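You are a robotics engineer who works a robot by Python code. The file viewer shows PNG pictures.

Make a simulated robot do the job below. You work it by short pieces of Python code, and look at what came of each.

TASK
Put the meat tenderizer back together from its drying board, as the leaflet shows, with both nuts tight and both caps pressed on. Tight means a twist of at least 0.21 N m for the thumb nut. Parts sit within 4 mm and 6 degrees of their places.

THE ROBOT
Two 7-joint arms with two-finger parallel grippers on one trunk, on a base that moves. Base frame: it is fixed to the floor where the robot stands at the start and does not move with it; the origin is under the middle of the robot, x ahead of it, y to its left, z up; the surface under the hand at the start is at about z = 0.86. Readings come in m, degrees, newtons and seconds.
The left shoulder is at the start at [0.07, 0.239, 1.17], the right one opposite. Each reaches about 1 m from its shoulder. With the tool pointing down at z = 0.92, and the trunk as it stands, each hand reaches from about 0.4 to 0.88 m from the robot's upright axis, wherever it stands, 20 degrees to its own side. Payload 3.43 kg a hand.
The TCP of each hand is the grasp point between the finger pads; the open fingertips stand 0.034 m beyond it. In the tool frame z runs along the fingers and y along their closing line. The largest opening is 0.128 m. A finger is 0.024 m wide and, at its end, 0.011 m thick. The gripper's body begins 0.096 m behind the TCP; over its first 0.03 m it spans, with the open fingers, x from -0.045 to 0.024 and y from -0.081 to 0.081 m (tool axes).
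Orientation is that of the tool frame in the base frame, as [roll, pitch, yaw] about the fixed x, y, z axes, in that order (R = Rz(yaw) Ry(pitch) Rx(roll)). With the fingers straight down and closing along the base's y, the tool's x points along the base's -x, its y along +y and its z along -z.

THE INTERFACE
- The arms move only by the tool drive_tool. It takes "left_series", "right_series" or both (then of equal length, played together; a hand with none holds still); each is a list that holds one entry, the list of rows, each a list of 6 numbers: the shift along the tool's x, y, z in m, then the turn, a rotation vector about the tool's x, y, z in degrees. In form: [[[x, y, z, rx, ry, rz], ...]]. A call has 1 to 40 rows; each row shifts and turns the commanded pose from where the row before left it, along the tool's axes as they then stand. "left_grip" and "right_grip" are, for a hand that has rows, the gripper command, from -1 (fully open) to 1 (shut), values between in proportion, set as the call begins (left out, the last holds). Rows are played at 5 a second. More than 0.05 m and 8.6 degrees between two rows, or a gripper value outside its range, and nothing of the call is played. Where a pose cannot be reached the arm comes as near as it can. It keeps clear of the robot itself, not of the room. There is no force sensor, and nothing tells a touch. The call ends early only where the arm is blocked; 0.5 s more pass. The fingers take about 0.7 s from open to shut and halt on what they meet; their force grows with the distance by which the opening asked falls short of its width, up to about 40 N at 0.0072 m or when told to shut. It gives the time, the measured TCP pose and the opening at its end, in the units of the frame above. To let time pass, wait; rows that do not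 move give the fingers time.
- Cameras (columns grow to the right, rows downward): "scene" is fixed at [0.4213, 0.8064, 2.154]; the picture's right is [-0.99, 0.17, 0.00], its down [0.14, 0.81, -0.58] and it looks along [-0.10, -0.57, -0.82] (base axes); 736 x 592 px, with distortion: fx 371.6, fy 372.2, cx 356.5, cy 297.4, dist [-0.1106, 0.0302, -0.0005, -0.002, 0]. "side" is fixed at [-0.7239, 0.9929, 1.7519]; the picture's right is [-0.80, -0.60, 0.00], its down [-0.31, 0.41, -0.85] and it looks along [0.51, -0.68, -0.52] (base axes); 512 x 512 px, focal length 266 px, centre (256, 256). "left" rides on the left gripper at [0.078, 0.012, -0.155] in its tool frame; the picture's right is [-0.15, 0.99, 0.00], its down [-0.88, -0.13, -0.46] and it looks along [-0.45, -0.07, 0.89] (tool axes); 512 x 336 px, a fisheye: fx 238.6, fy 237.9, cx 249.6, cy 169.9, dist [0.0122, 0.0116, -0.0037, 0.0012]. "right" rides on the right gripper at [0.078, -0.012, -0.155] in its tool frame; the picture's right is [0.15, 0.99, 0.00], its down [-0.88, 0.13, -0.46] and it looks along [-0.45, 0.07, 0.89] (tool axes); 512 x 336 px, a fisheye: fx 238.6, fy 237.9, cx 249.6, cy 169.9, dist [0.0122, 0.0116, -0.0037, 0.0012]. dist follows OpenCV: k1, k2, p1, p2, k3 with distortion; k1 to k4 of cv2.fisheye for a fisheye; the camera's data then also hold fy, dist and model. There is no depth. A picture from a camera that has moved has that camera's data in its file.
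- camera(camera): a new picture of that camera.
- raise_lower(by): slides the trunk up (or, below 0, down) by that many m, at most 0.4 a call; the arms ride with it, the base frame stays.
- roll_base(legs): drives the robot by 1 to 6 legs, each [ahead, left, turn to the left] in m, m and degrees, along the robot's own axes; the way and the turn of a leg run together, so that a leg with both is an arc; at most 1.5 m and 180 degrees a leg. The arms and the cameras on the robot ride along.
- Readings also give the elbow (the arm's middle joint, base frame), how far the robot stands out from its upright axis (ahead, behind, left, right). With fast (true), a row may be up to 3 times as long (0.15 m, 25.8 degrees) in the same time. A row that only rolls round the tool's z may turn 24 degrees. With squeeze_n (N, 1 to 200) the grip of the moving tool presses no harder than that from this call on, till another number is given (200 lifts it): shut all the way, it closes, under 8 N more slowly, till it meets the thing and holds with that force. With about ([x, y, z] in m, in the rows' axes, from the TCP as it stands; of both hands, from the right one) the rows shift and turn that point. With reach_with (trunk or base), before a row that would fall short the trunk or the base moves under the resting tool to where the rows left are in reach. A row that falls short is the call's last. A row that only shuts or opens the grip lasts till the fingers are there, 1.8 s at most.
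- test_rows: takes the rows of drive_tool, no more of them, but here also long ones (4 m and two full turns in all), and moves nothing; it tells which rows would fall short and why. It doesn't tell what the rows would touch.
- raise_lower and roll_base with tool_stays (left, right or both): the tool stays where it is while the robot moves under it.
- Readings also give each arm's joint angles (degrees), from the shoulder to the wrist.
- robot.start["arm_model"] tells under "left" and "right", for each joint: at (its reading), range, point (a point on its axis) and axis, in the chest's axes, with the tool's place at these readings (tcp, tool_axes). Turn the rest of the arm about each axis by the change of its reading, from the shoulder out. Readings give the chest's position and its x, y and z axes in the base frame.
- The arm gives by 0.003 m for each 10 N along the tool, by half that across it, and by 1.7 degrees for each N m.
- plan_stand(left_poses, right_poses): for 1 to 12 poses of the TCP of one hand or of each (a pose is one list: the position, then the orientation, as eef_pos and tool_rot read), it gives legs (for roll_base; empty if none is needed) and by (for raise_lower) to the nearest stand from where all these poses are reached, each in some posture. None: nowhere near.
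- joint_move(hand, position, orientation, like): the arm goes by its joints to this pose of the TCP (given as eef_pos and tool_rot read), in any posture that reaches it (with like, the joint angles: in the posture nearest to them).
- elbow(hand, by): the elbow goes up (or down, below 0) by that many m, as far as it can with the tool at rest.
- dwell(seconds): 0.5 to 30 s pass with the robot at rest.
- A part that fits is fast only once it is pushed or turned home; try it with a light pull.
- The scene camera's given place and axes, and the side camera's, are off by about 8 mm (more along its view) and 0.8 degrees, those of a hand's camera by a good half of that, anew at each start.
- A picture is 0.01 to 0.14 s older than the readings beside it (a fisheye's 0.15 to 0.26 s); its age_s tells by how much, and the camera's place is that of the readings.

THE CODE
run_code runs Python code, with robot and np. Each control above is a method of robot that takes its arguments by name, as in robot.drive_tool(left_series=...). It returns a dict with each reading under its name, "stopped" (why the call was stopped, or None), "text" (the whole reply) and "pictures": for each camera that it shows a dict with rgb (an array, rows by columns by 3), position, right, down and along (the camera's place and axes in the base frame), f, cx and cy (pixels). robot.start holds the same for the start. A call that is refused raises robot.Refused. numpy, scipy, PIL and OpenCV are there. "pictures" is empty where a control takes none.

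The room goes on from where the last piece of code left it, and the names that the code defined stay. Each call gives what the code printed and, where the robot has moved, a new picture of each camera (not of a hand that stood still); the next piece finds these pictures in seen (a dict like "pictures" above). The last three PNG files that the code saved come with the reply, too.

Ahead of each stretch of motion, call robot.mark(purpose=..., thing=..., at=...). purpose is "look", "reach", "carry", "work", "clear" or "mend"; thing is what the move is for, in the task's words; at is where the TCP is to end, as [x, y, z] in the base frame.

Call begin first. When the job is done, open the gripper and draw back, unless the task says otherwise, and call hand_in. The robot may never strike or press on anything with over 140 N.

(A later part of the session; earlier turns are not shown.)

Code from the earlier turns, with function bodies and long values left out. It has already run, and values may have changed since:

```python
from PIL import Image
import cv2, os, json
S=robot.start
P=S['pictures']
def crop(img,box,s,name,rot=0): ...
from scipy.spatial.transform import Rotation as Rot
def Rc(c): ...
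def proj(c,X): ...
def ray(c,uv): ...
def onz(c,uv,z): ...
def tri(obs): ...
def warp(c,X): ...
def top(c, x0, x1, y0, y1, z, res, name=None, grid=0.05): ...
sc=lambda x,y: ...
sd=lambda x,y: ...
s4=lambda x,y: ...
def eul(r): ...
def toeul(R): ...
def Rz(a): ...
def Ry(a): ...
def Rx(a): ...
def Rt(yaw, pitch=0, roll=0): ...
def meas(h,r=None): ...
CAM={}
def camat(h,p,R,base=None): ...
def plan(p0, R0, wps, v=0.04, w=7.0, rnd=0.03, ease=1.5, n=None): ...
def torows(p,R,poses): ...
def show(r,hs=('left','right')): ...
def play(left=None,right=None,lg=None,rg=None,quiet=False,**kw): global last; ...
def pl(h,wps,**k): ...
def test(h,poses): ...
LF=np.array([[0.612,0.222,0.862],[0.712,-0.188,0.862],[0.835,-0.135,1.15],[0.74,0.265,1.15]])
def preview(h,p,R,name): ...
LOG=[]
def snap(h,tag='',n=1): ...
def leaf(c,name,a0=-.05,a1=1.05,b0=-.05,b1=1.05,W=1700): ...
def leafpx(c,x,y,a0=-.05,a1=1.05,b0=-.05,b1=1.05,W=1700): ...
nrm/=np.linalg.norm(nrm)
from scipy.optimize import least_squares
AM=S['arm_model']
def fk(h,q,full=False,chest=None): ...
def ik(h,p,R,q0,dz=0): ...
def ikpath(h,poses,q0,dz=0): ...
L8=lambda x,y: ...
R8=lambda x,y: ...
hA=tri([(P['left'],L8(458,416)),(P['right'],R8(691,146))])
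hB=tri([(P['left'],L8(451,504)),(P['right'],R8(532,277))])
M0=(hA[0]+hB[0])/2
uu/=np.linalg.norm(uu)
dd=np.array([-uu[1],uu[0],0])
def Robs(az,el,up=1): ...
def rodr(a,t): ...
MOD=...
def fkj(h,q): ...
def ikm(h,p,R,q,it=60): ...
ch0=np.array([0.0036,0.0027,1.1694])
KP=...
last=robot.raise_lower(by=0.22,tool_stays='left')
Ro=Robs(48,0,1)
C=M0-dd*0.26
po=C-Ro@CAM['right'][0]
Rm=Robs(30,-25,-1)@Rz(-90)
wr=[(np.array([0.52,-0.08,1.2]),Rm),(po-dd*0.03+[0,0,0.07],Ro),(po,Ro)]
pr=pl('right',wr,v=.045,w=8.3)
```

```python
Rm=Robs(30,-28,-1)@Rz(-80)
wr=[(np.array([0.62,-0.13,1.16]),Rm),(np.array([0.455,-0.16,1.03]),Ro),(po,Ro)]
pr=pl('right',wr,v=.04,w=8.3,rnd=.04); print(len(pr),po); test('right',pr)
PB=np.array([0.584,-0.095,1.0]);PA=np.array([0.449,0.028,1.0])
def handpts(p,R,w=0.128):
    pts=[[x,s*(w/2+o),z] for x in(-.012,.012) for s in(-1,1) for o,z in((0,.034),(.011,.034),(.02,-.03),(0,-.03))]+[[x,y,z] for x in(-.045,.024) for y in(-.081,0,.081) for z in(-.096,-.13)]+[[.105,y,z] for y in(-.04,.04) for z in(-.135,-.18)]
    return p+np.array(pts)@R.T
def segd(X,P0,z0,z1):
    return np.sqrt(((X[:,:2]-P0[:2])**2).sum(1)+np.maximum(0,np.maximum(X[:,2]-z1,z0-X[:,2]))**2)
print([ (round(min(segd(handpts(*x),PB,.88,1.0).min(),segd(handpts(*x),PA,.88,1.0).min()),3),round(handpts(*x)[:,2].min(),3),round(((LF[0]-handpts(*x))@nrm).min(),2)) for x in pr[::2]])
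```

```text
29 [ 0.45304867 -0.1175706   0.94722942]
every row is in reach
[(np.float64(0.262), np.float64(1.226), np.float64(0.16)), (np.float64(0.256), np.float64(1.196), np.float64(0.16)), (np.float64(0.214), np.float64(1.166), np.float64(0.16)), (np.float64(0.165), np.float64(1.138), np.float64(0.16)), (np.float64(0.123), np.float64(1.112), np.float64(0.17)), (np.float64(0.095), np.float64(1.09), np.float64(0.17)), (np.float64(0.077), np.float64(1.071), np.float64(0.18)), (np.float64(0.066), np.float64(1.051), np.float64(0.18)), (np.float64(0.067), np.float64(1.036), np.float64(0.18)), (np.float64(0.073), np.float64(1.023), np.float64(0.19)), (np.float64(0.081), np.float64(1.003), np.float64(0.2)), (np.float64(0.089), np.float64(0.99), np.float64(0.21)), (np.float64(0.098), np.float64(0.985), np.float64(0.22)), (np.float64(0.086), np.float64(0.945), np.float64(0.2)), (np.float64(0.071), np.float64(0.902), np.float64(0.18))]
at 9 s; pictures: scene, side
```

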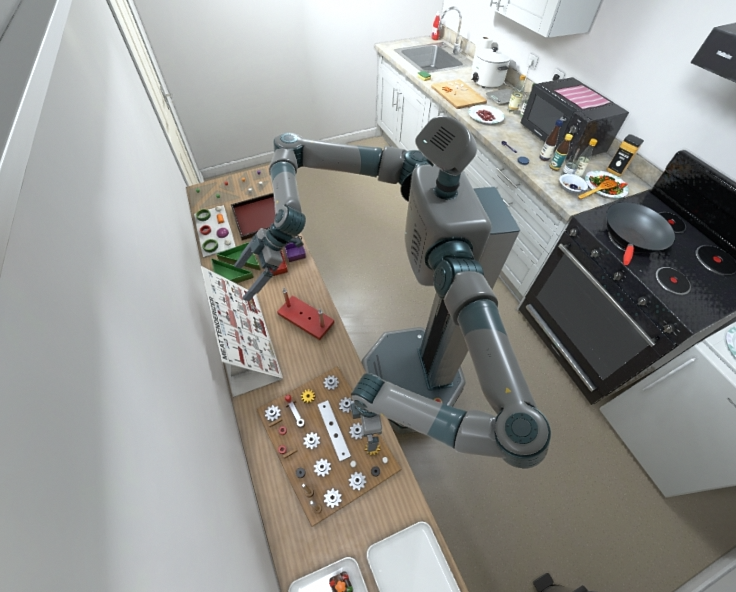

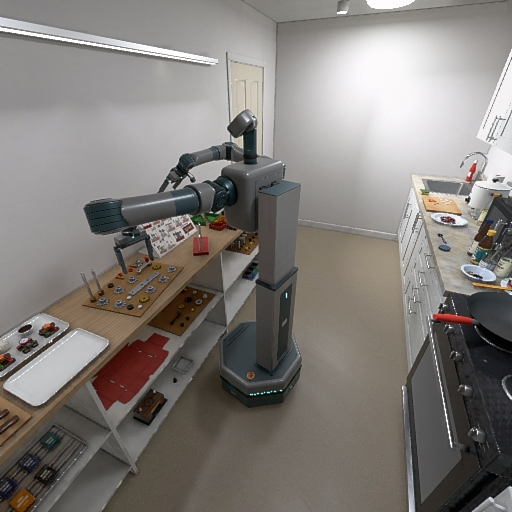

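```python
po=po+[0,0,0.005]
wr=[(np.array([0.62,-0.13,1.17]),Rm),(np.array([0.455,-0.16,1.04]),Ro),(po,Ro)]
pr=pl('right',wr,v=.04,w=8.3,rnd=.04)
robot.mark(purpose='reach',thing='long shaft',at=[0.49,0.645,1.115])
r=play(left=pl('left',[([0.49,0.645,1.115],Rt(0))],v=0.02),right=pr)
cl=snap('left','pre long shaft',n=3); cr=snap('right','obs0',n=3); BG=cr
crop(cl['rgb'],(0,0,512,260),3,'a.png'); crop(cr['rgb'],(80,0,430,260),4,'b.png')
```

```text
left t 16.2 p [0.4895 0.643  1.1162] err mm [-0.5 -2.   1.2] rot err [-0.   0.1  0.1] w 0.1279 q [30.9, 77.1, -23.4, 92.4, 79.2, -98.4, 7.6]
right t 16.2 p [ 0.4538 -0.1168  0.9532] err mm [0.8 0.8 1. ] rot err [ 0.1 -0.1  0.4] w 0.1281 q [50.0, 49.1, -121.8, 111.2, -92.1, -55.8, -42.4]
at 16 s; pictures: scene, right, left, side, a.png, b.png
```

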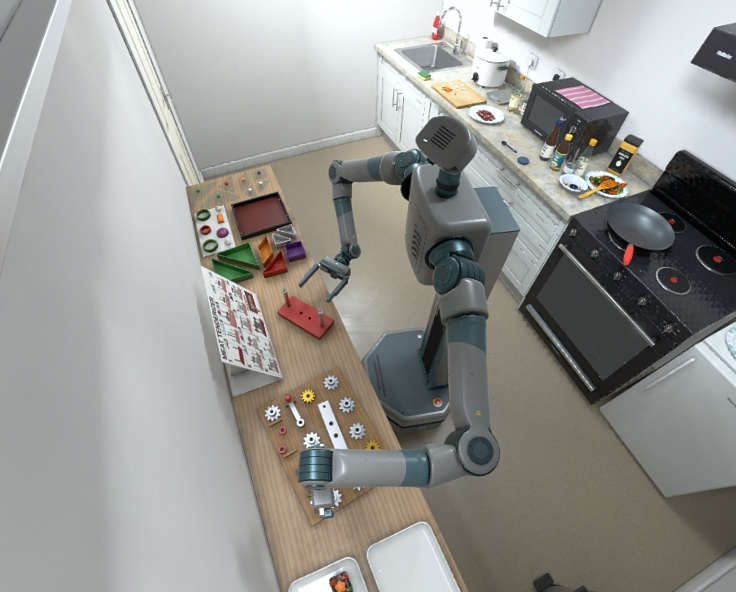

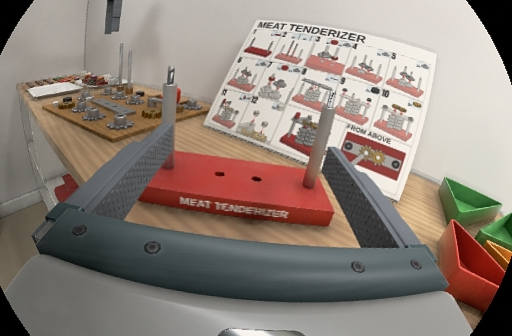

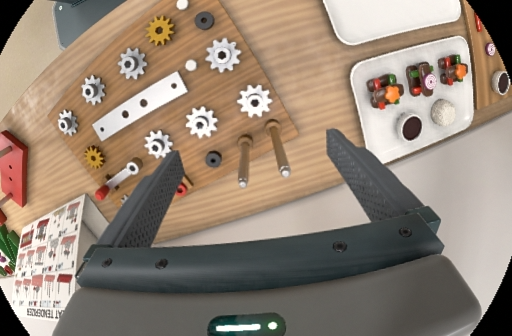

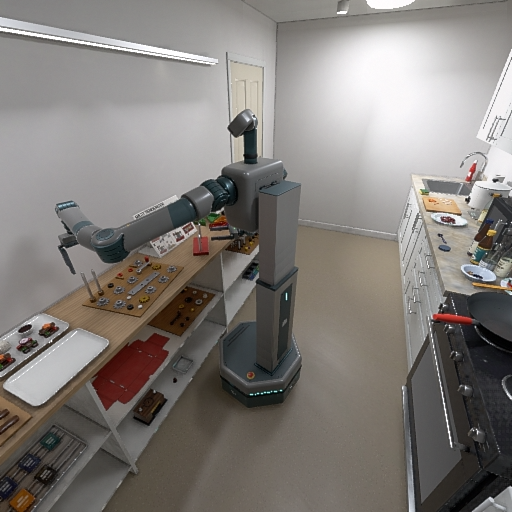

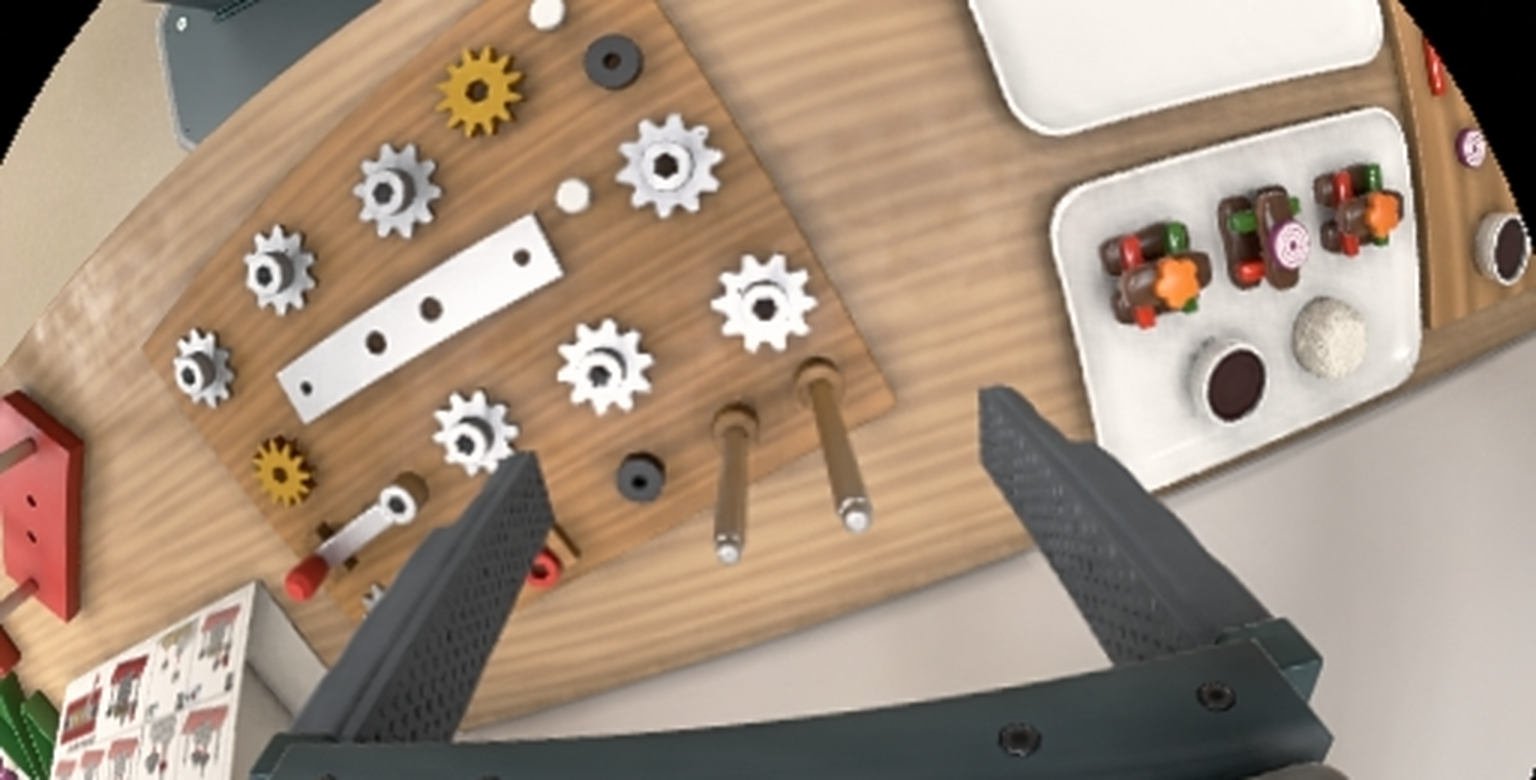

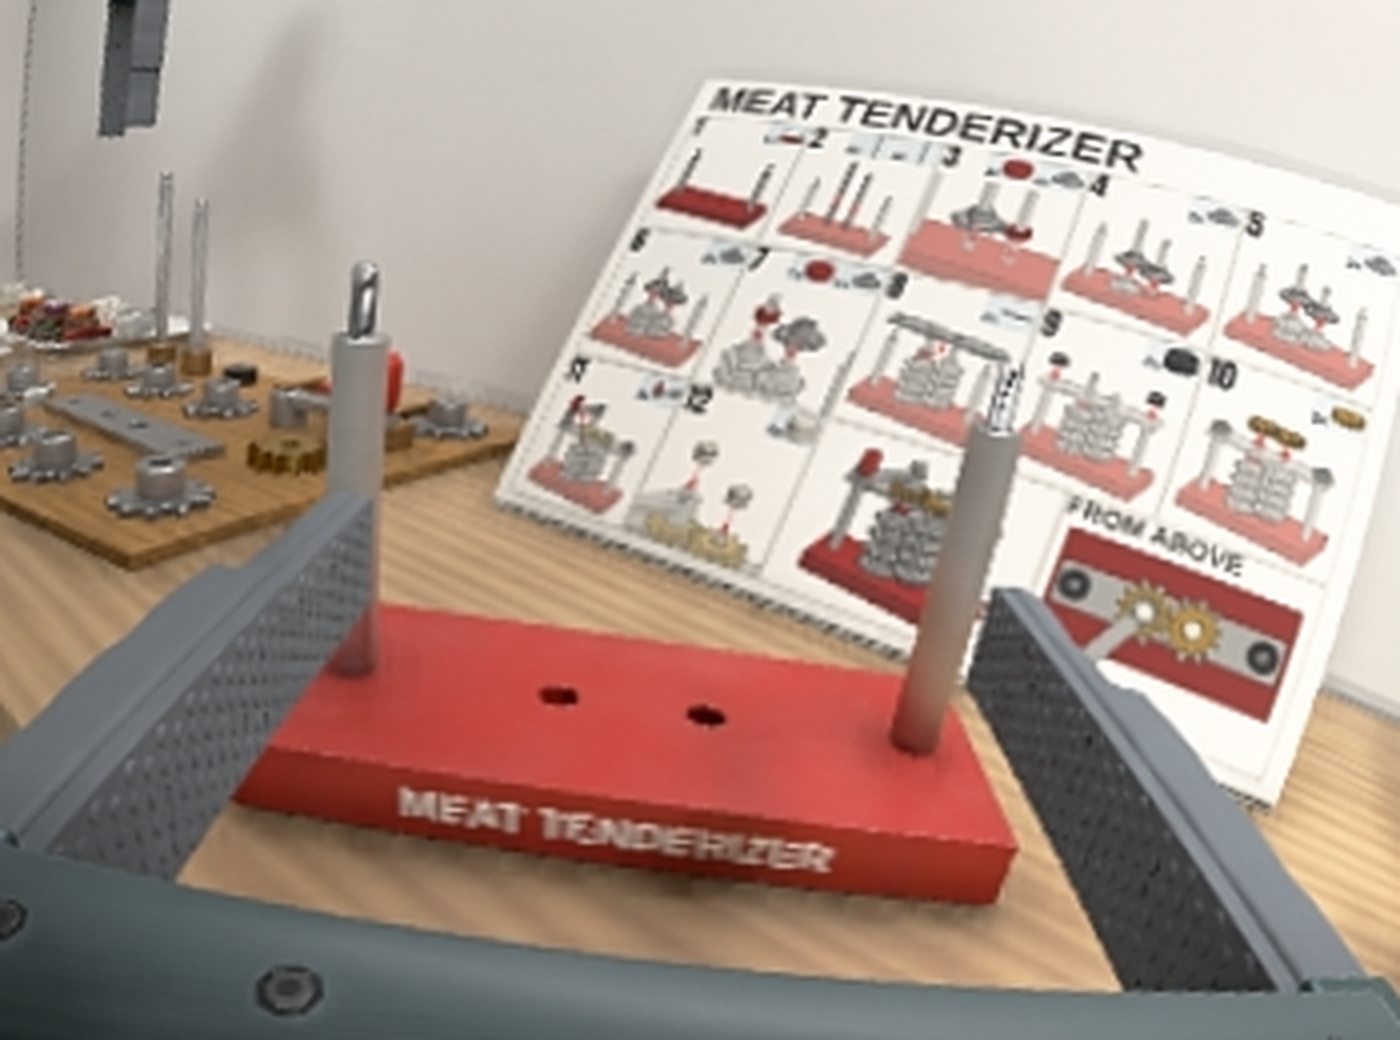

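```python
L0=dict(P['left']);L0['tp'],L0['tR']=meas('left',S);L0['h']='left'
R0=dict(P['right']);R0['tp'],R0['tR']=meas('right',S);R0['h']='right'
L1=cl;R1o=cr
def patch(c,X,half=0.04,res=0.0002,ax=None):
    n=int(round(half/res)); s=np.arange(-n,n+1)*res
    a,b=ax if ax is not None else (np.array([0,-1.,0]),np.array([-1.,0,0]))  # right, down
    return warp(c,np.array(X,float)+s[None,:,None]*a+s[:,None,None]*b)
def mont(ims,name,cols=4,labels=None):
    h=max(i.shape[0] for i in ims);w=max(i.shape[1] for i in ims);rows=(len(ims)+cols-1)//cols
    M=np.zeros((rows*(h+4),min(cols,len(ims))*(w+4),3),np.uint8)
    for k,i in enumerate(ims):
        i=i.copy()
        if labels: cv2.putText(i,str(labels[k]),(4,14),0,0.5,(0,0,255),1)
        M[(k//cols)*(h+4):(k//cols)*(h+4)+i.shape[0],(k%cols)*(w+4):(k%cols)*(w+4)+i.shape[1]]=i
    Image.fromarray(M).save(name)
top(L1,0.25,0.7,0.2,0.76,0.875,0.0004,'a.png'); top(L0,0.25,0.7,0.2,0.76,0.875,0.0004,'b.png');
crop(L1['rgb'],(220,110,310,200),12,'c.png')
```

```text
at 16 s; pictures: a.png, b.png, c.png
```

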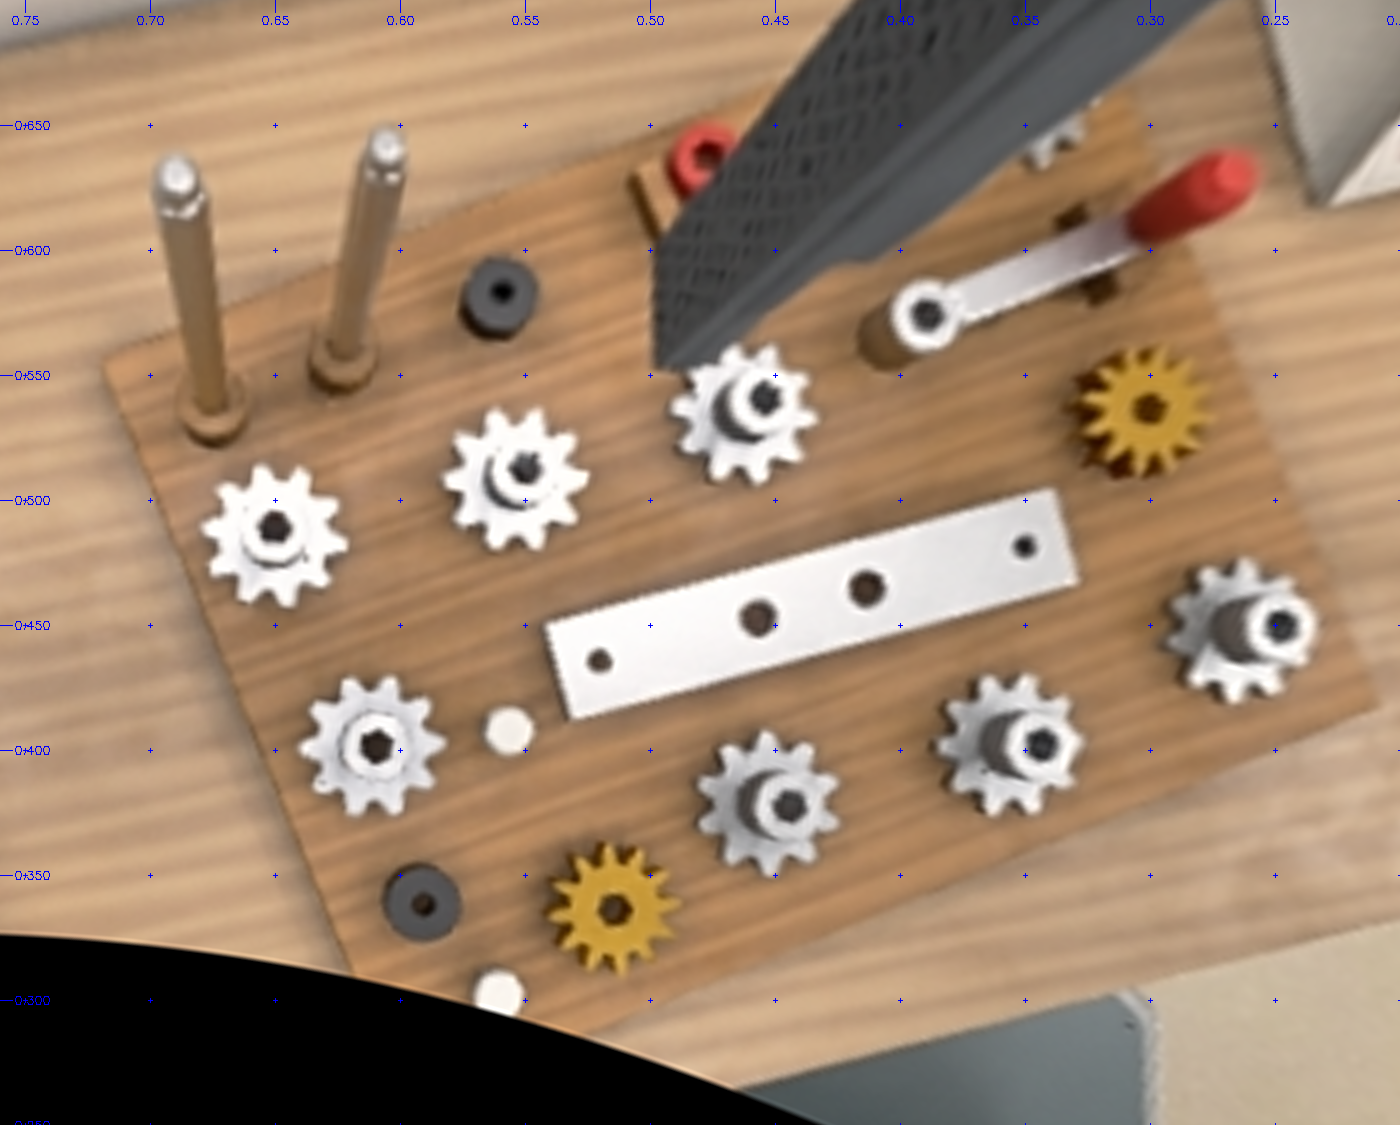

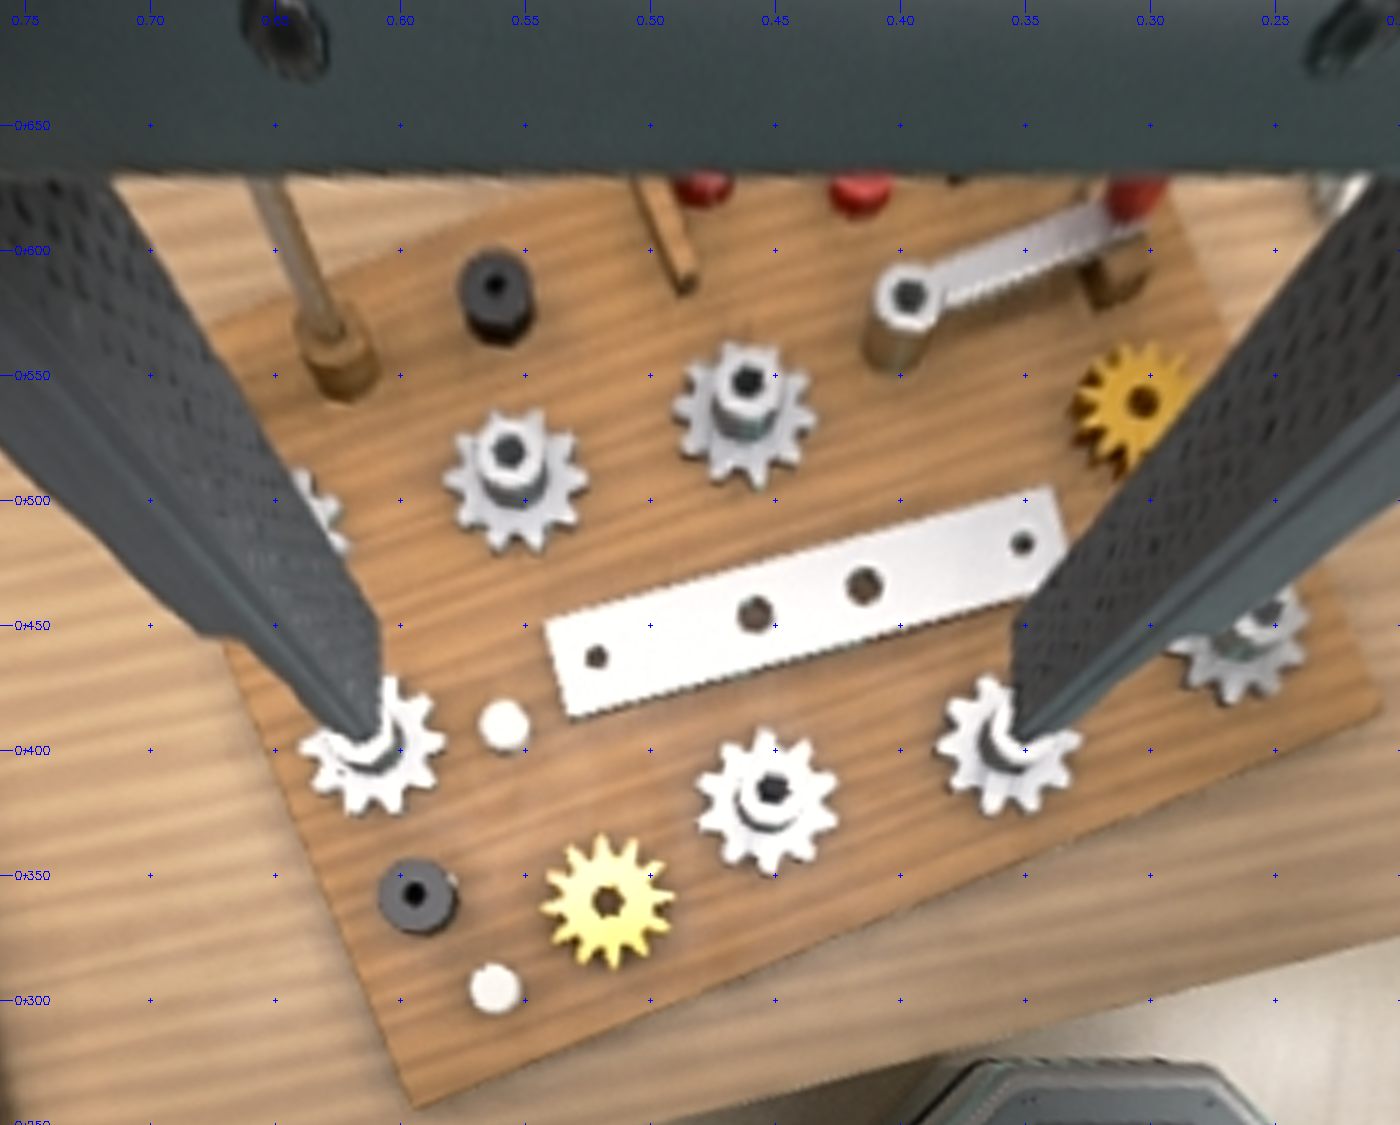

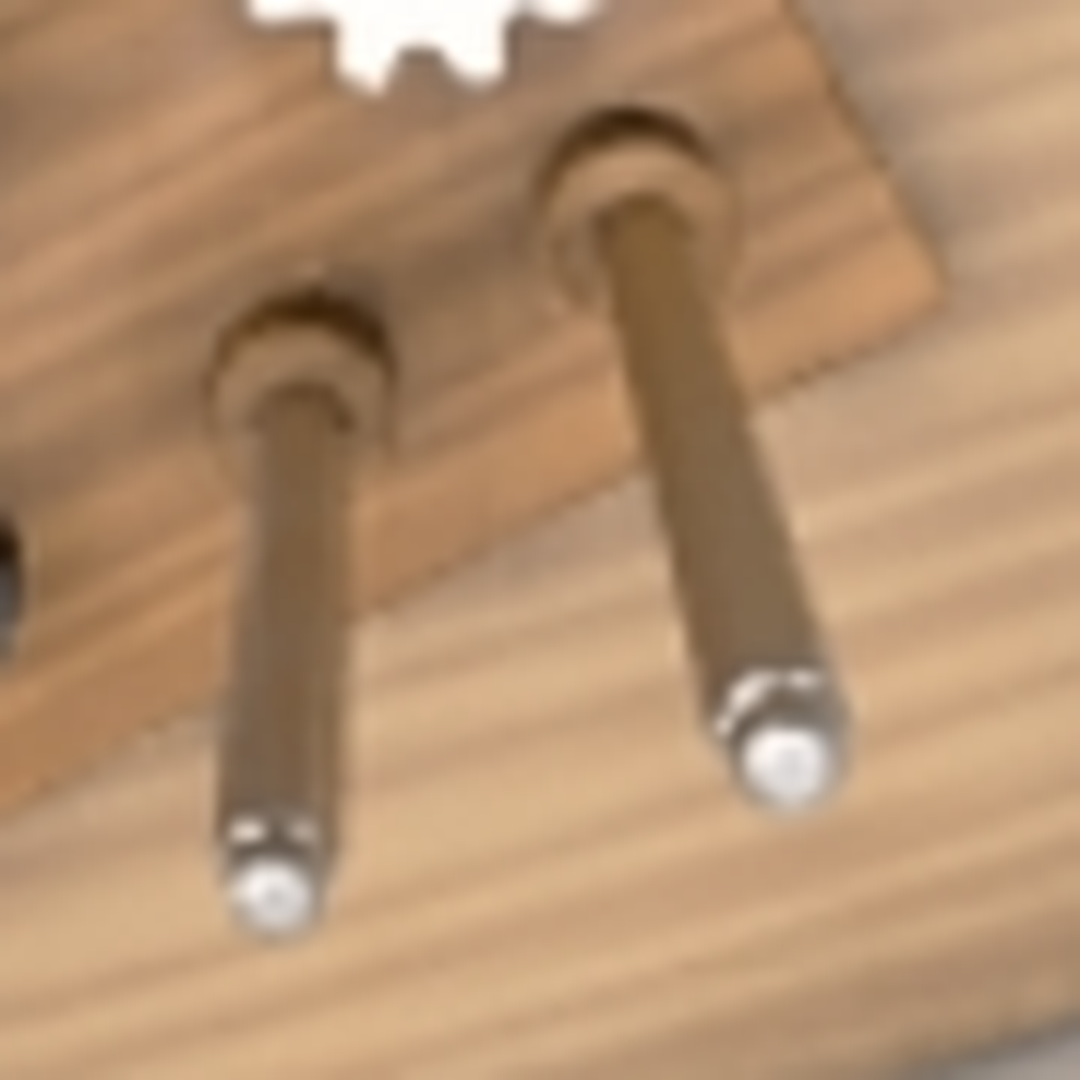

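```python
def gray(im): return im.astype(np.float32)@np.array([.299,.587,.114],np.float32)
def blob(c,X,r,dark=True,ch=None,it=3):
    # centre of a round blob of radius r lying level near X (on plane z=X[2]); returns pixel
    X=np.array(X,float); res=r/20
    for k in range(it):
        im=patch(c,X,half=r*2.2,res=res); g=gray(im) if ch is None else im[...,ch].astype(np.float32)
        if not dark: g=-g
        n=g.shape[0]//2; yy,xx=np.mgrid[-n:n+1,-n:n+1]; rr=np.hypot(xx,yy)/20
        if k==0:
            gs=cv2.GaussianBlur(g,(0,0),10); gs[rr>1.2]=1e9; i,j=np.unravel_index(gs.argmin(),gs.shape); dx,dy=j-n,i-n
        else:
            lo=np.percentile(g[rr<.7],50); hi=np.percentile(g[(rr>1.3)&(rr<1.6)],50)
            w=np.clip(((lo+hi)/2-g)/(hi-lo+1e-6)*4+.5,0,1)*(rr<1.35); dx,dy=(w*xx).sum()/w.sum(),(w*yy).sum()/w.sum()
        X=X+np.array([-dy,-dx,0])*res
    return proj(c,X),X
def frompx(c,px,py,z,z0=0.875): return onz(c,proj(c,[0.7-py*.0004,0.76-px*.0004,z0]),z)
F={}
ini={'w1':(274,527,.893,.006),'w2':(526,468,.893,.006),'w3':(765,398,.893,.006),'w4':(376,746,.893,.006),'w5':(790,805,.893,.006),'w6':(1042,744,.893,.006),'w7':(1282,626,.893,.006),
 'b1':(599,660,.875,.004),'b2':(759,618,.875,.0065),'b3':(867,588,.875,.0065),'b4':(1024,546,.875,.004),'n1':(503,291,.883,.004),'n2':(423,904,.883,.004),'g1':(615,909,.882,.006),'g2':(1149,407,.882,.006),'ck':(927,315,.905,.006)}
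SC=dict(P['scene']);SC['h']='scene'; SC2=dict(seen['scene']);SC2['h']='scene'
VIEWS={'L0':L0,'L1':L1,'R0':R0,'Ro':R1o,'SC':SC}
OBS=[];PT={}
skip={'L0':['w1','w4','w6','w7'],'R0':['n2','g1','w1','w4'],'SC':['g1']}
ims=[];lab=[]
for k,(px,py,z,r) in ini.items():
    X=frompx(L1,px,py,z); PT[k]=X
    for v,off in(('L1',[0,0,0]),('L0',[0,0,0]),('R0',[-.009,.004,0]),('SC',[-.016,.007,0])):
        if k in skip.get(v,[]): continue
        uv,Y=blob(VIEWS[v],X+off,r,it=4); OBS.append((v,k,uv))
        im=patch(VIEWS[v],Y,.018,.0003).copy(); cv2.circle(im,(60,60),int(r/.0003),(0,255,0),1); ims.append(im);lab.append(v+k)
for k,X in(('hA',hA[0]),('hB',hB[0])):
    PT[k]=X
    for v,off in(('L0',[0,0,0]),('R0',[0,0,0]),('Ro',[0,0,0]),('SC',[-.016,.007,0]),('L1',[0,0,0])):
        uv,Y=blob(VIEWS[v],X+off,.0065,ch=0,it=4); OBS.append((v,k,uv))
        im=patch(VIEWS[v],Y,.018,.0003).copy(); cv2.circle(im,(60,60),int(.0065/.0003),(0,255,0),1); ims.append(im);lab.append(v+k)
mont(ims,'a.png',12,lab)
crop(R1o['rgb'],(100,20,200,140),10,'b.png'); crop(R1o['rgb'],(290,70,360,200),9,'c.png')
```

```text
at 16 s; pictures: a.png, b.png, c.png
```

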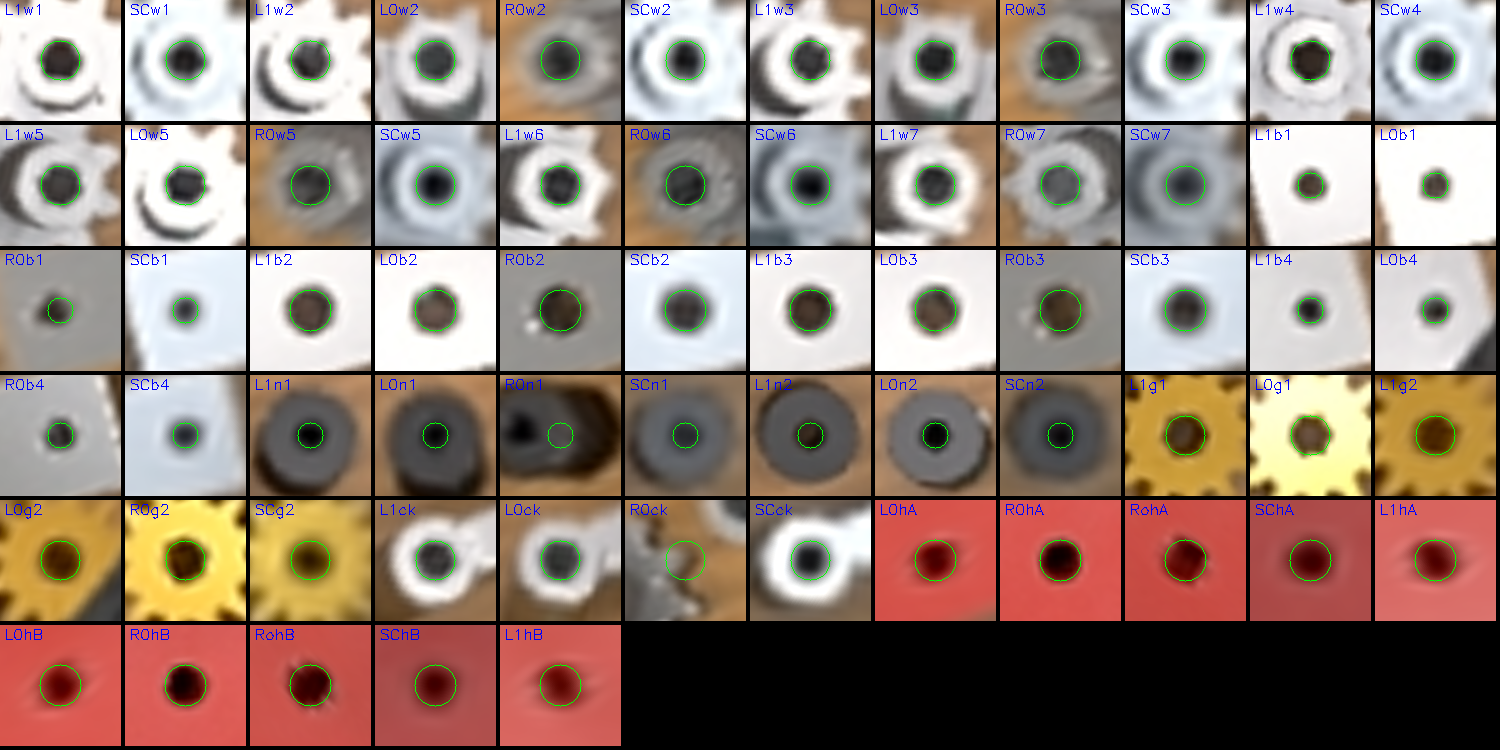

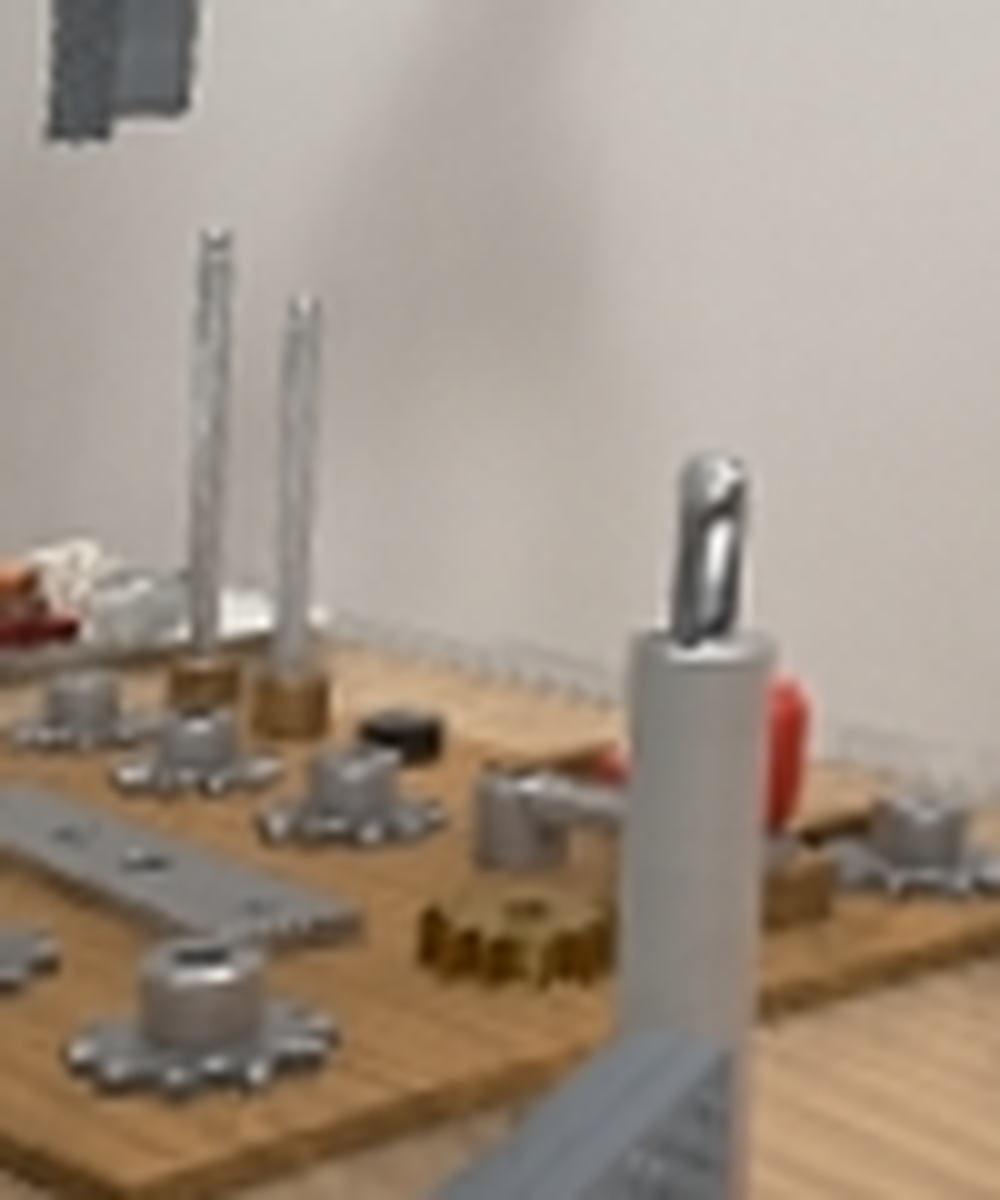

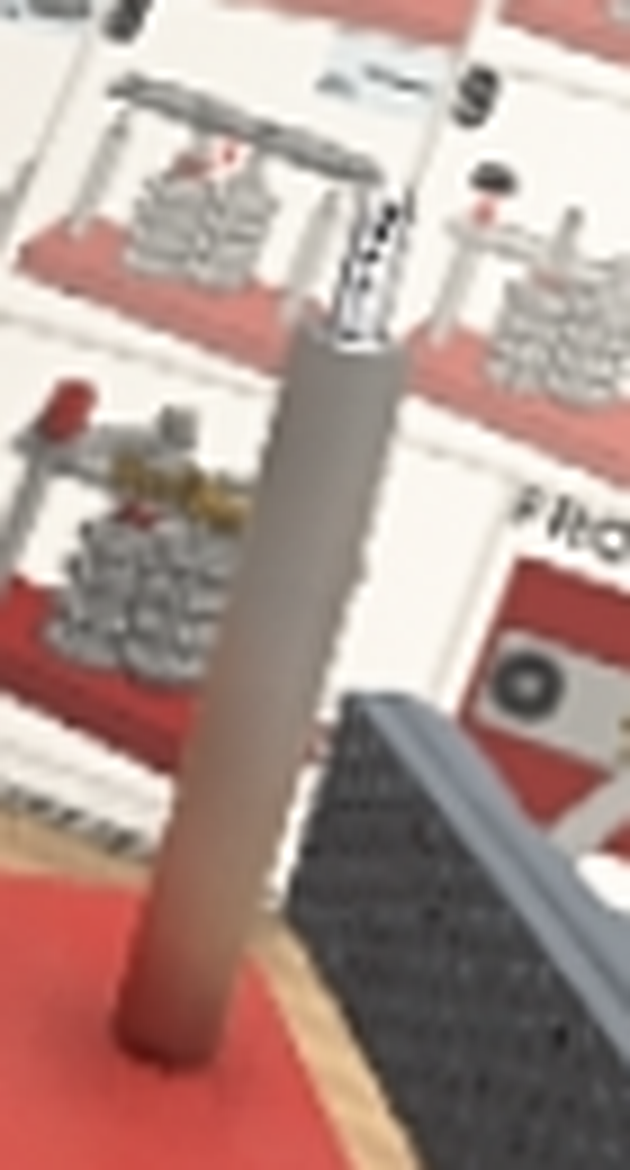

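```python
OBS=[o for o in OBS if (o[0],o[1]) not in(('R0','n1'),('R0','ck'),('R0','b1'))]
cp=lambda x0,y0,s:(lambda x,y:np.array([x0+x/s-.5,y0+y/s-.5]))
a=cp(100,20,10);b=cp(290,70,9);l=cp(220,110,12)
OBS+=[('Ro','sL',a(216,229)),('Ro','sS',a(304,294)),('L1','sL',l(790,768)),('L1','sS',l(275,898)),('SC','sL',s4(526,1010)),('SC','sS',s4(494,942)),
 ('Ro','pA',a(716,455)),('L0','pA',L8(217,530)),('Ro','pAs',a(704,643)),('L0','pAs',L8(261,485)),('SC','pAs',sc(912,400)),
 ('Ro','pBs',b(356,338)),('R0','pBs',R8(170,477)),('L0','pBs',L8(287,820)),('SC','pBs',sc(665,256)),('Ro','w7',a(203,956)),('Ro','g2',a(527,909)),('Ro','b4',a(258,908)),('Ro','b3',a(143,862)),('Ro','b2',a(73,833))]
PT.update(sL=np.array([.54,.68,1.04]),sS=np.array([.56,.63,1.02]),pA=PA.copy(),pAs=PA.copy(),pBs=PB.copy())
def corr(c,m,v=np.zeros(6)):
    c=dict(c);R=Rc(c); d=m+v; R2=R@cv2.Rodrigues(d[3:])[0]
    c.update(position=c['position']+R@d[:3],right=R2[:,0],down=R2[:,1],along=R2[:,2]); return c
MNT={h:np.zeros(6) for h in('left','right','scene')}
def BA(extra=None,sv=(.0008,np.radians(.1))):
    global VN
    vs=list(VIEWS);ks=list(PT);hs=list(MNT)
    by={v:[(ks.index(k),uv) for vv,k,uv in OBS if vv==v] for v in vs}
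    x0=np.r_[np.concatenate([MNT[h] for h in hs]),np.zeros(6*len(vs)),np.concatenate([PT[k] for k in ks])]
    def un(x): return {h:x[6*i:6*i+6] for i,h in enumerate(hs)},{v:x[18+6*i:24+6*i] for i,v in enumerate(vs)},x[18+6*len(vs):].reshape(-1,3)
    def f(x):
        m,vn,X=un(x);o=[]
        for v in vs:
            c=corr(VIEWS[v],m[VIEWS[v]['h']],vn[v])
            if by[v]: o.append(((proj(c,X[[i for i,_ in by[v]]])-np.array([u for _,u in by[v]]))/0.25).ravel())
            o.append(vn[v]/np.repeat(sv,3))
        for h in hs: o.append(m[h]/np.repeat((.003,np.radians(.35)) if h!='scene' else (.008,np.radians(.6)),3))
        Z=dict(zip(ks,X))
        for grp in(['w%d'%i for i in range(1,9)],['b1','b2','b3','b4'],['hA','hB'],['g1','g2'],['n1','n2'],['pAs','pBs']):
            z=np.array([Z[k][2] for k in grp if k in Z]); o.append((z-z.mean())/.0002)
        o.append((Z['pA'][:2]-Z['pAs'][:2])/.0003); o.append(((Z['pAs']+Z['pBs'])[:2]-(Z['hA']+Z['hB'])[:2])/.0005)
        o.append([(np.linalg.norm(Z['pAs']-Z['pBs'])-np.linalg.norm(Z['b1']-Z['b4']))/.0003,(np.linalg.norm(Z['hA']-Z['hB'])-np.linalg.norm(Z['b2']-Z['b3']))/.0003])
        if extra: o.append(extra(m,vn,Z))
        return np.concatenate(o)
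    s=least_squares(f,x0,loss='soft_l1',f_scale=1.5,x_scale=1e-3); m,VN,X=un(s.x)
    MNT.update(m);PT.update(dict(zip(ks,X)))
    for h in hs: print(h,np.round(m[h][:3]*1000,1),np.round(np.degrees(m[h][3:]),2))
    for v in vs:
        c=corr(VIEWS[v],m[VIEWS[v]['h']],VN[v]); e=np.array([proj(c,X[i])-u for i,u in by[v]]); print(v,np.round(VN[v][:3]*1000,1),np.round(np.degrees(VN[v][3:]),2),'rms',np.round(np.sqrt((e**2).mean()),2),'max',np.round(np.abs(e).max(),2))
BA()
for k in PT: print(k,np.round(PT[k],4))
print(np.linalg.norm(PT['pAs']-PT['pBs']),np.linalg.norm(PT['hA']-PT['hB']))
TN={'left':np.array([.078,.012,-.155]),'right':np.array([.078,-.012,-.155])}
for c in [L0,R0]+LOG: print(c['h'],np.round((c['tR'].T@(c['position']-c['tp'])-TN[c['h']])*1000,1),np.round(Rot.from_matrix(c['tR'].T@Rc(c)@CAM[c['h']][1].T).as_rotvec(degrees=True),2))
```

```text
left [-2.1 -0.7 -4.6] [-0.21 -0.06  0.01]
right [0.  1.6 7. ] [-0.05 -0.28 -0.11]
scene [-2.  -4.3  0.5] [ 0.34 -0.91 -0.6 ]
L0 [-0.2 -0.1 -0.7] [ 0.02  0.   -0.01] rms 0.14 max 0.45
L1 [0.1 0.1 0.4] [-0.03 -0.01  0.01] rms 0.06 max 0.12
R0 [ 0. -0. -0.] [ 0.03 -0.04  0.01] rms 0.07 max 0.14
Ro [-0.   0.1  0.3] [-0.04  0.02 -0.02] rms 0.1 max 0.22
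SC [-0. -0.  0.] [ 0.01 -0.02 -0.01] rms 0.08 max 0.28
w1 [0.4847 0.6482 0.8949]
w2 [0.5073 0.5518 0.8949]
w3 [0.5342 0.46   0.8949]
w4 [0.4007 0.6093 0.8949]
w5 [0.3776 0.4507 0.8949]
w6 [0.401  0.3539 0.8949]
w7 [0.4467 0.2613 0.8948]
b1 [0.4344 0.519  0.8808]
b2 [0.4513 0.4556 0.8808]
b3 [0.463  0.4121 0.8807]
b4 [0.4799 0.3488 0.8807]
n1 [0.5787 0.5586 0.8869]
n2 [0.3387 0.5899 0.887 ]
g1 [0.3362 0.5144 0.8852]
g2 [0.5335 0.3029 0.8852]
ck [0.5656 0.3984 0.8968]
hA [ 0.5023 -0.0208  0.8881]
hB [ 0.5355 -0.0511  0.8882]
sL [0.5344 0.6721 1.0503]
sS [0.5552 0.6214 1.0262]
pA [0.4539 0.0238 1.0098]
pAs [0.454  0.0237 0.9893]
pBs [ 0.5837 -0.0955  0.9893]
0.17610848703037182 0.04497896515956312
left [-1.7 -1.4  0.8] [0. 0. 0.]
right [-0.2  0.7  0.1] [0. 0. 0.]
right [-2.3 -0.5 -0.3] [0.03 0.1  0.09]
right [-1.5  1.4 -0.3] [ 0.08 -0.1   0.02]
left [-1.  -0.7  0. ] [-0.11  0.02 -0.03]
right [ 0.6  1.1 -0.8] [0.05 0.08 0.06]
at 16 s; pictures: none, as the robot has not moved
```

```python
def cr_(img,box,s): 
    im=Image.fromarray(img).crop(box); return np.array(im.resize((int(im.width*s),int(im.height*s)),Image.BICUBIC))
QT={h:CAM[h][1] for h in CAM}
def toolcam(h):
    c=dict(P[h]); Q=QT[h]; c.update(position=TN[h].copy(),right=Q[:,0],down=Q[:,1],along=Q[:,2]); return corr(c,MNT[h])
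ims=[]
for c,h,boxes in((L1,'left',[(140,135,200,195),(310,115,370,175)]),(LOG[0],'right',[(130,110,190,170),(305,130,365,190)])):
    tc=toolcam(h)
    for bx,s in zip(boxes,(-1,1)):
        im=cr_(c['rgb'],bx,12).copy()
        pts=[[x,s*(.064+o),z] for x in(-.012,.012) for o,z in((0,.034),(.011,.034),(0,0.014),(0,0))]
        for uv in proj(tc,pts): cv2.circle(im,tuple(np.round((uv+.5-bx[:2])*12).astype(int).tolist()),3,(0,255,0),-1)
        ims.append(im)
mont(ims,'a.png',2)
```

```text
at 16 s; pictures: a.png
```

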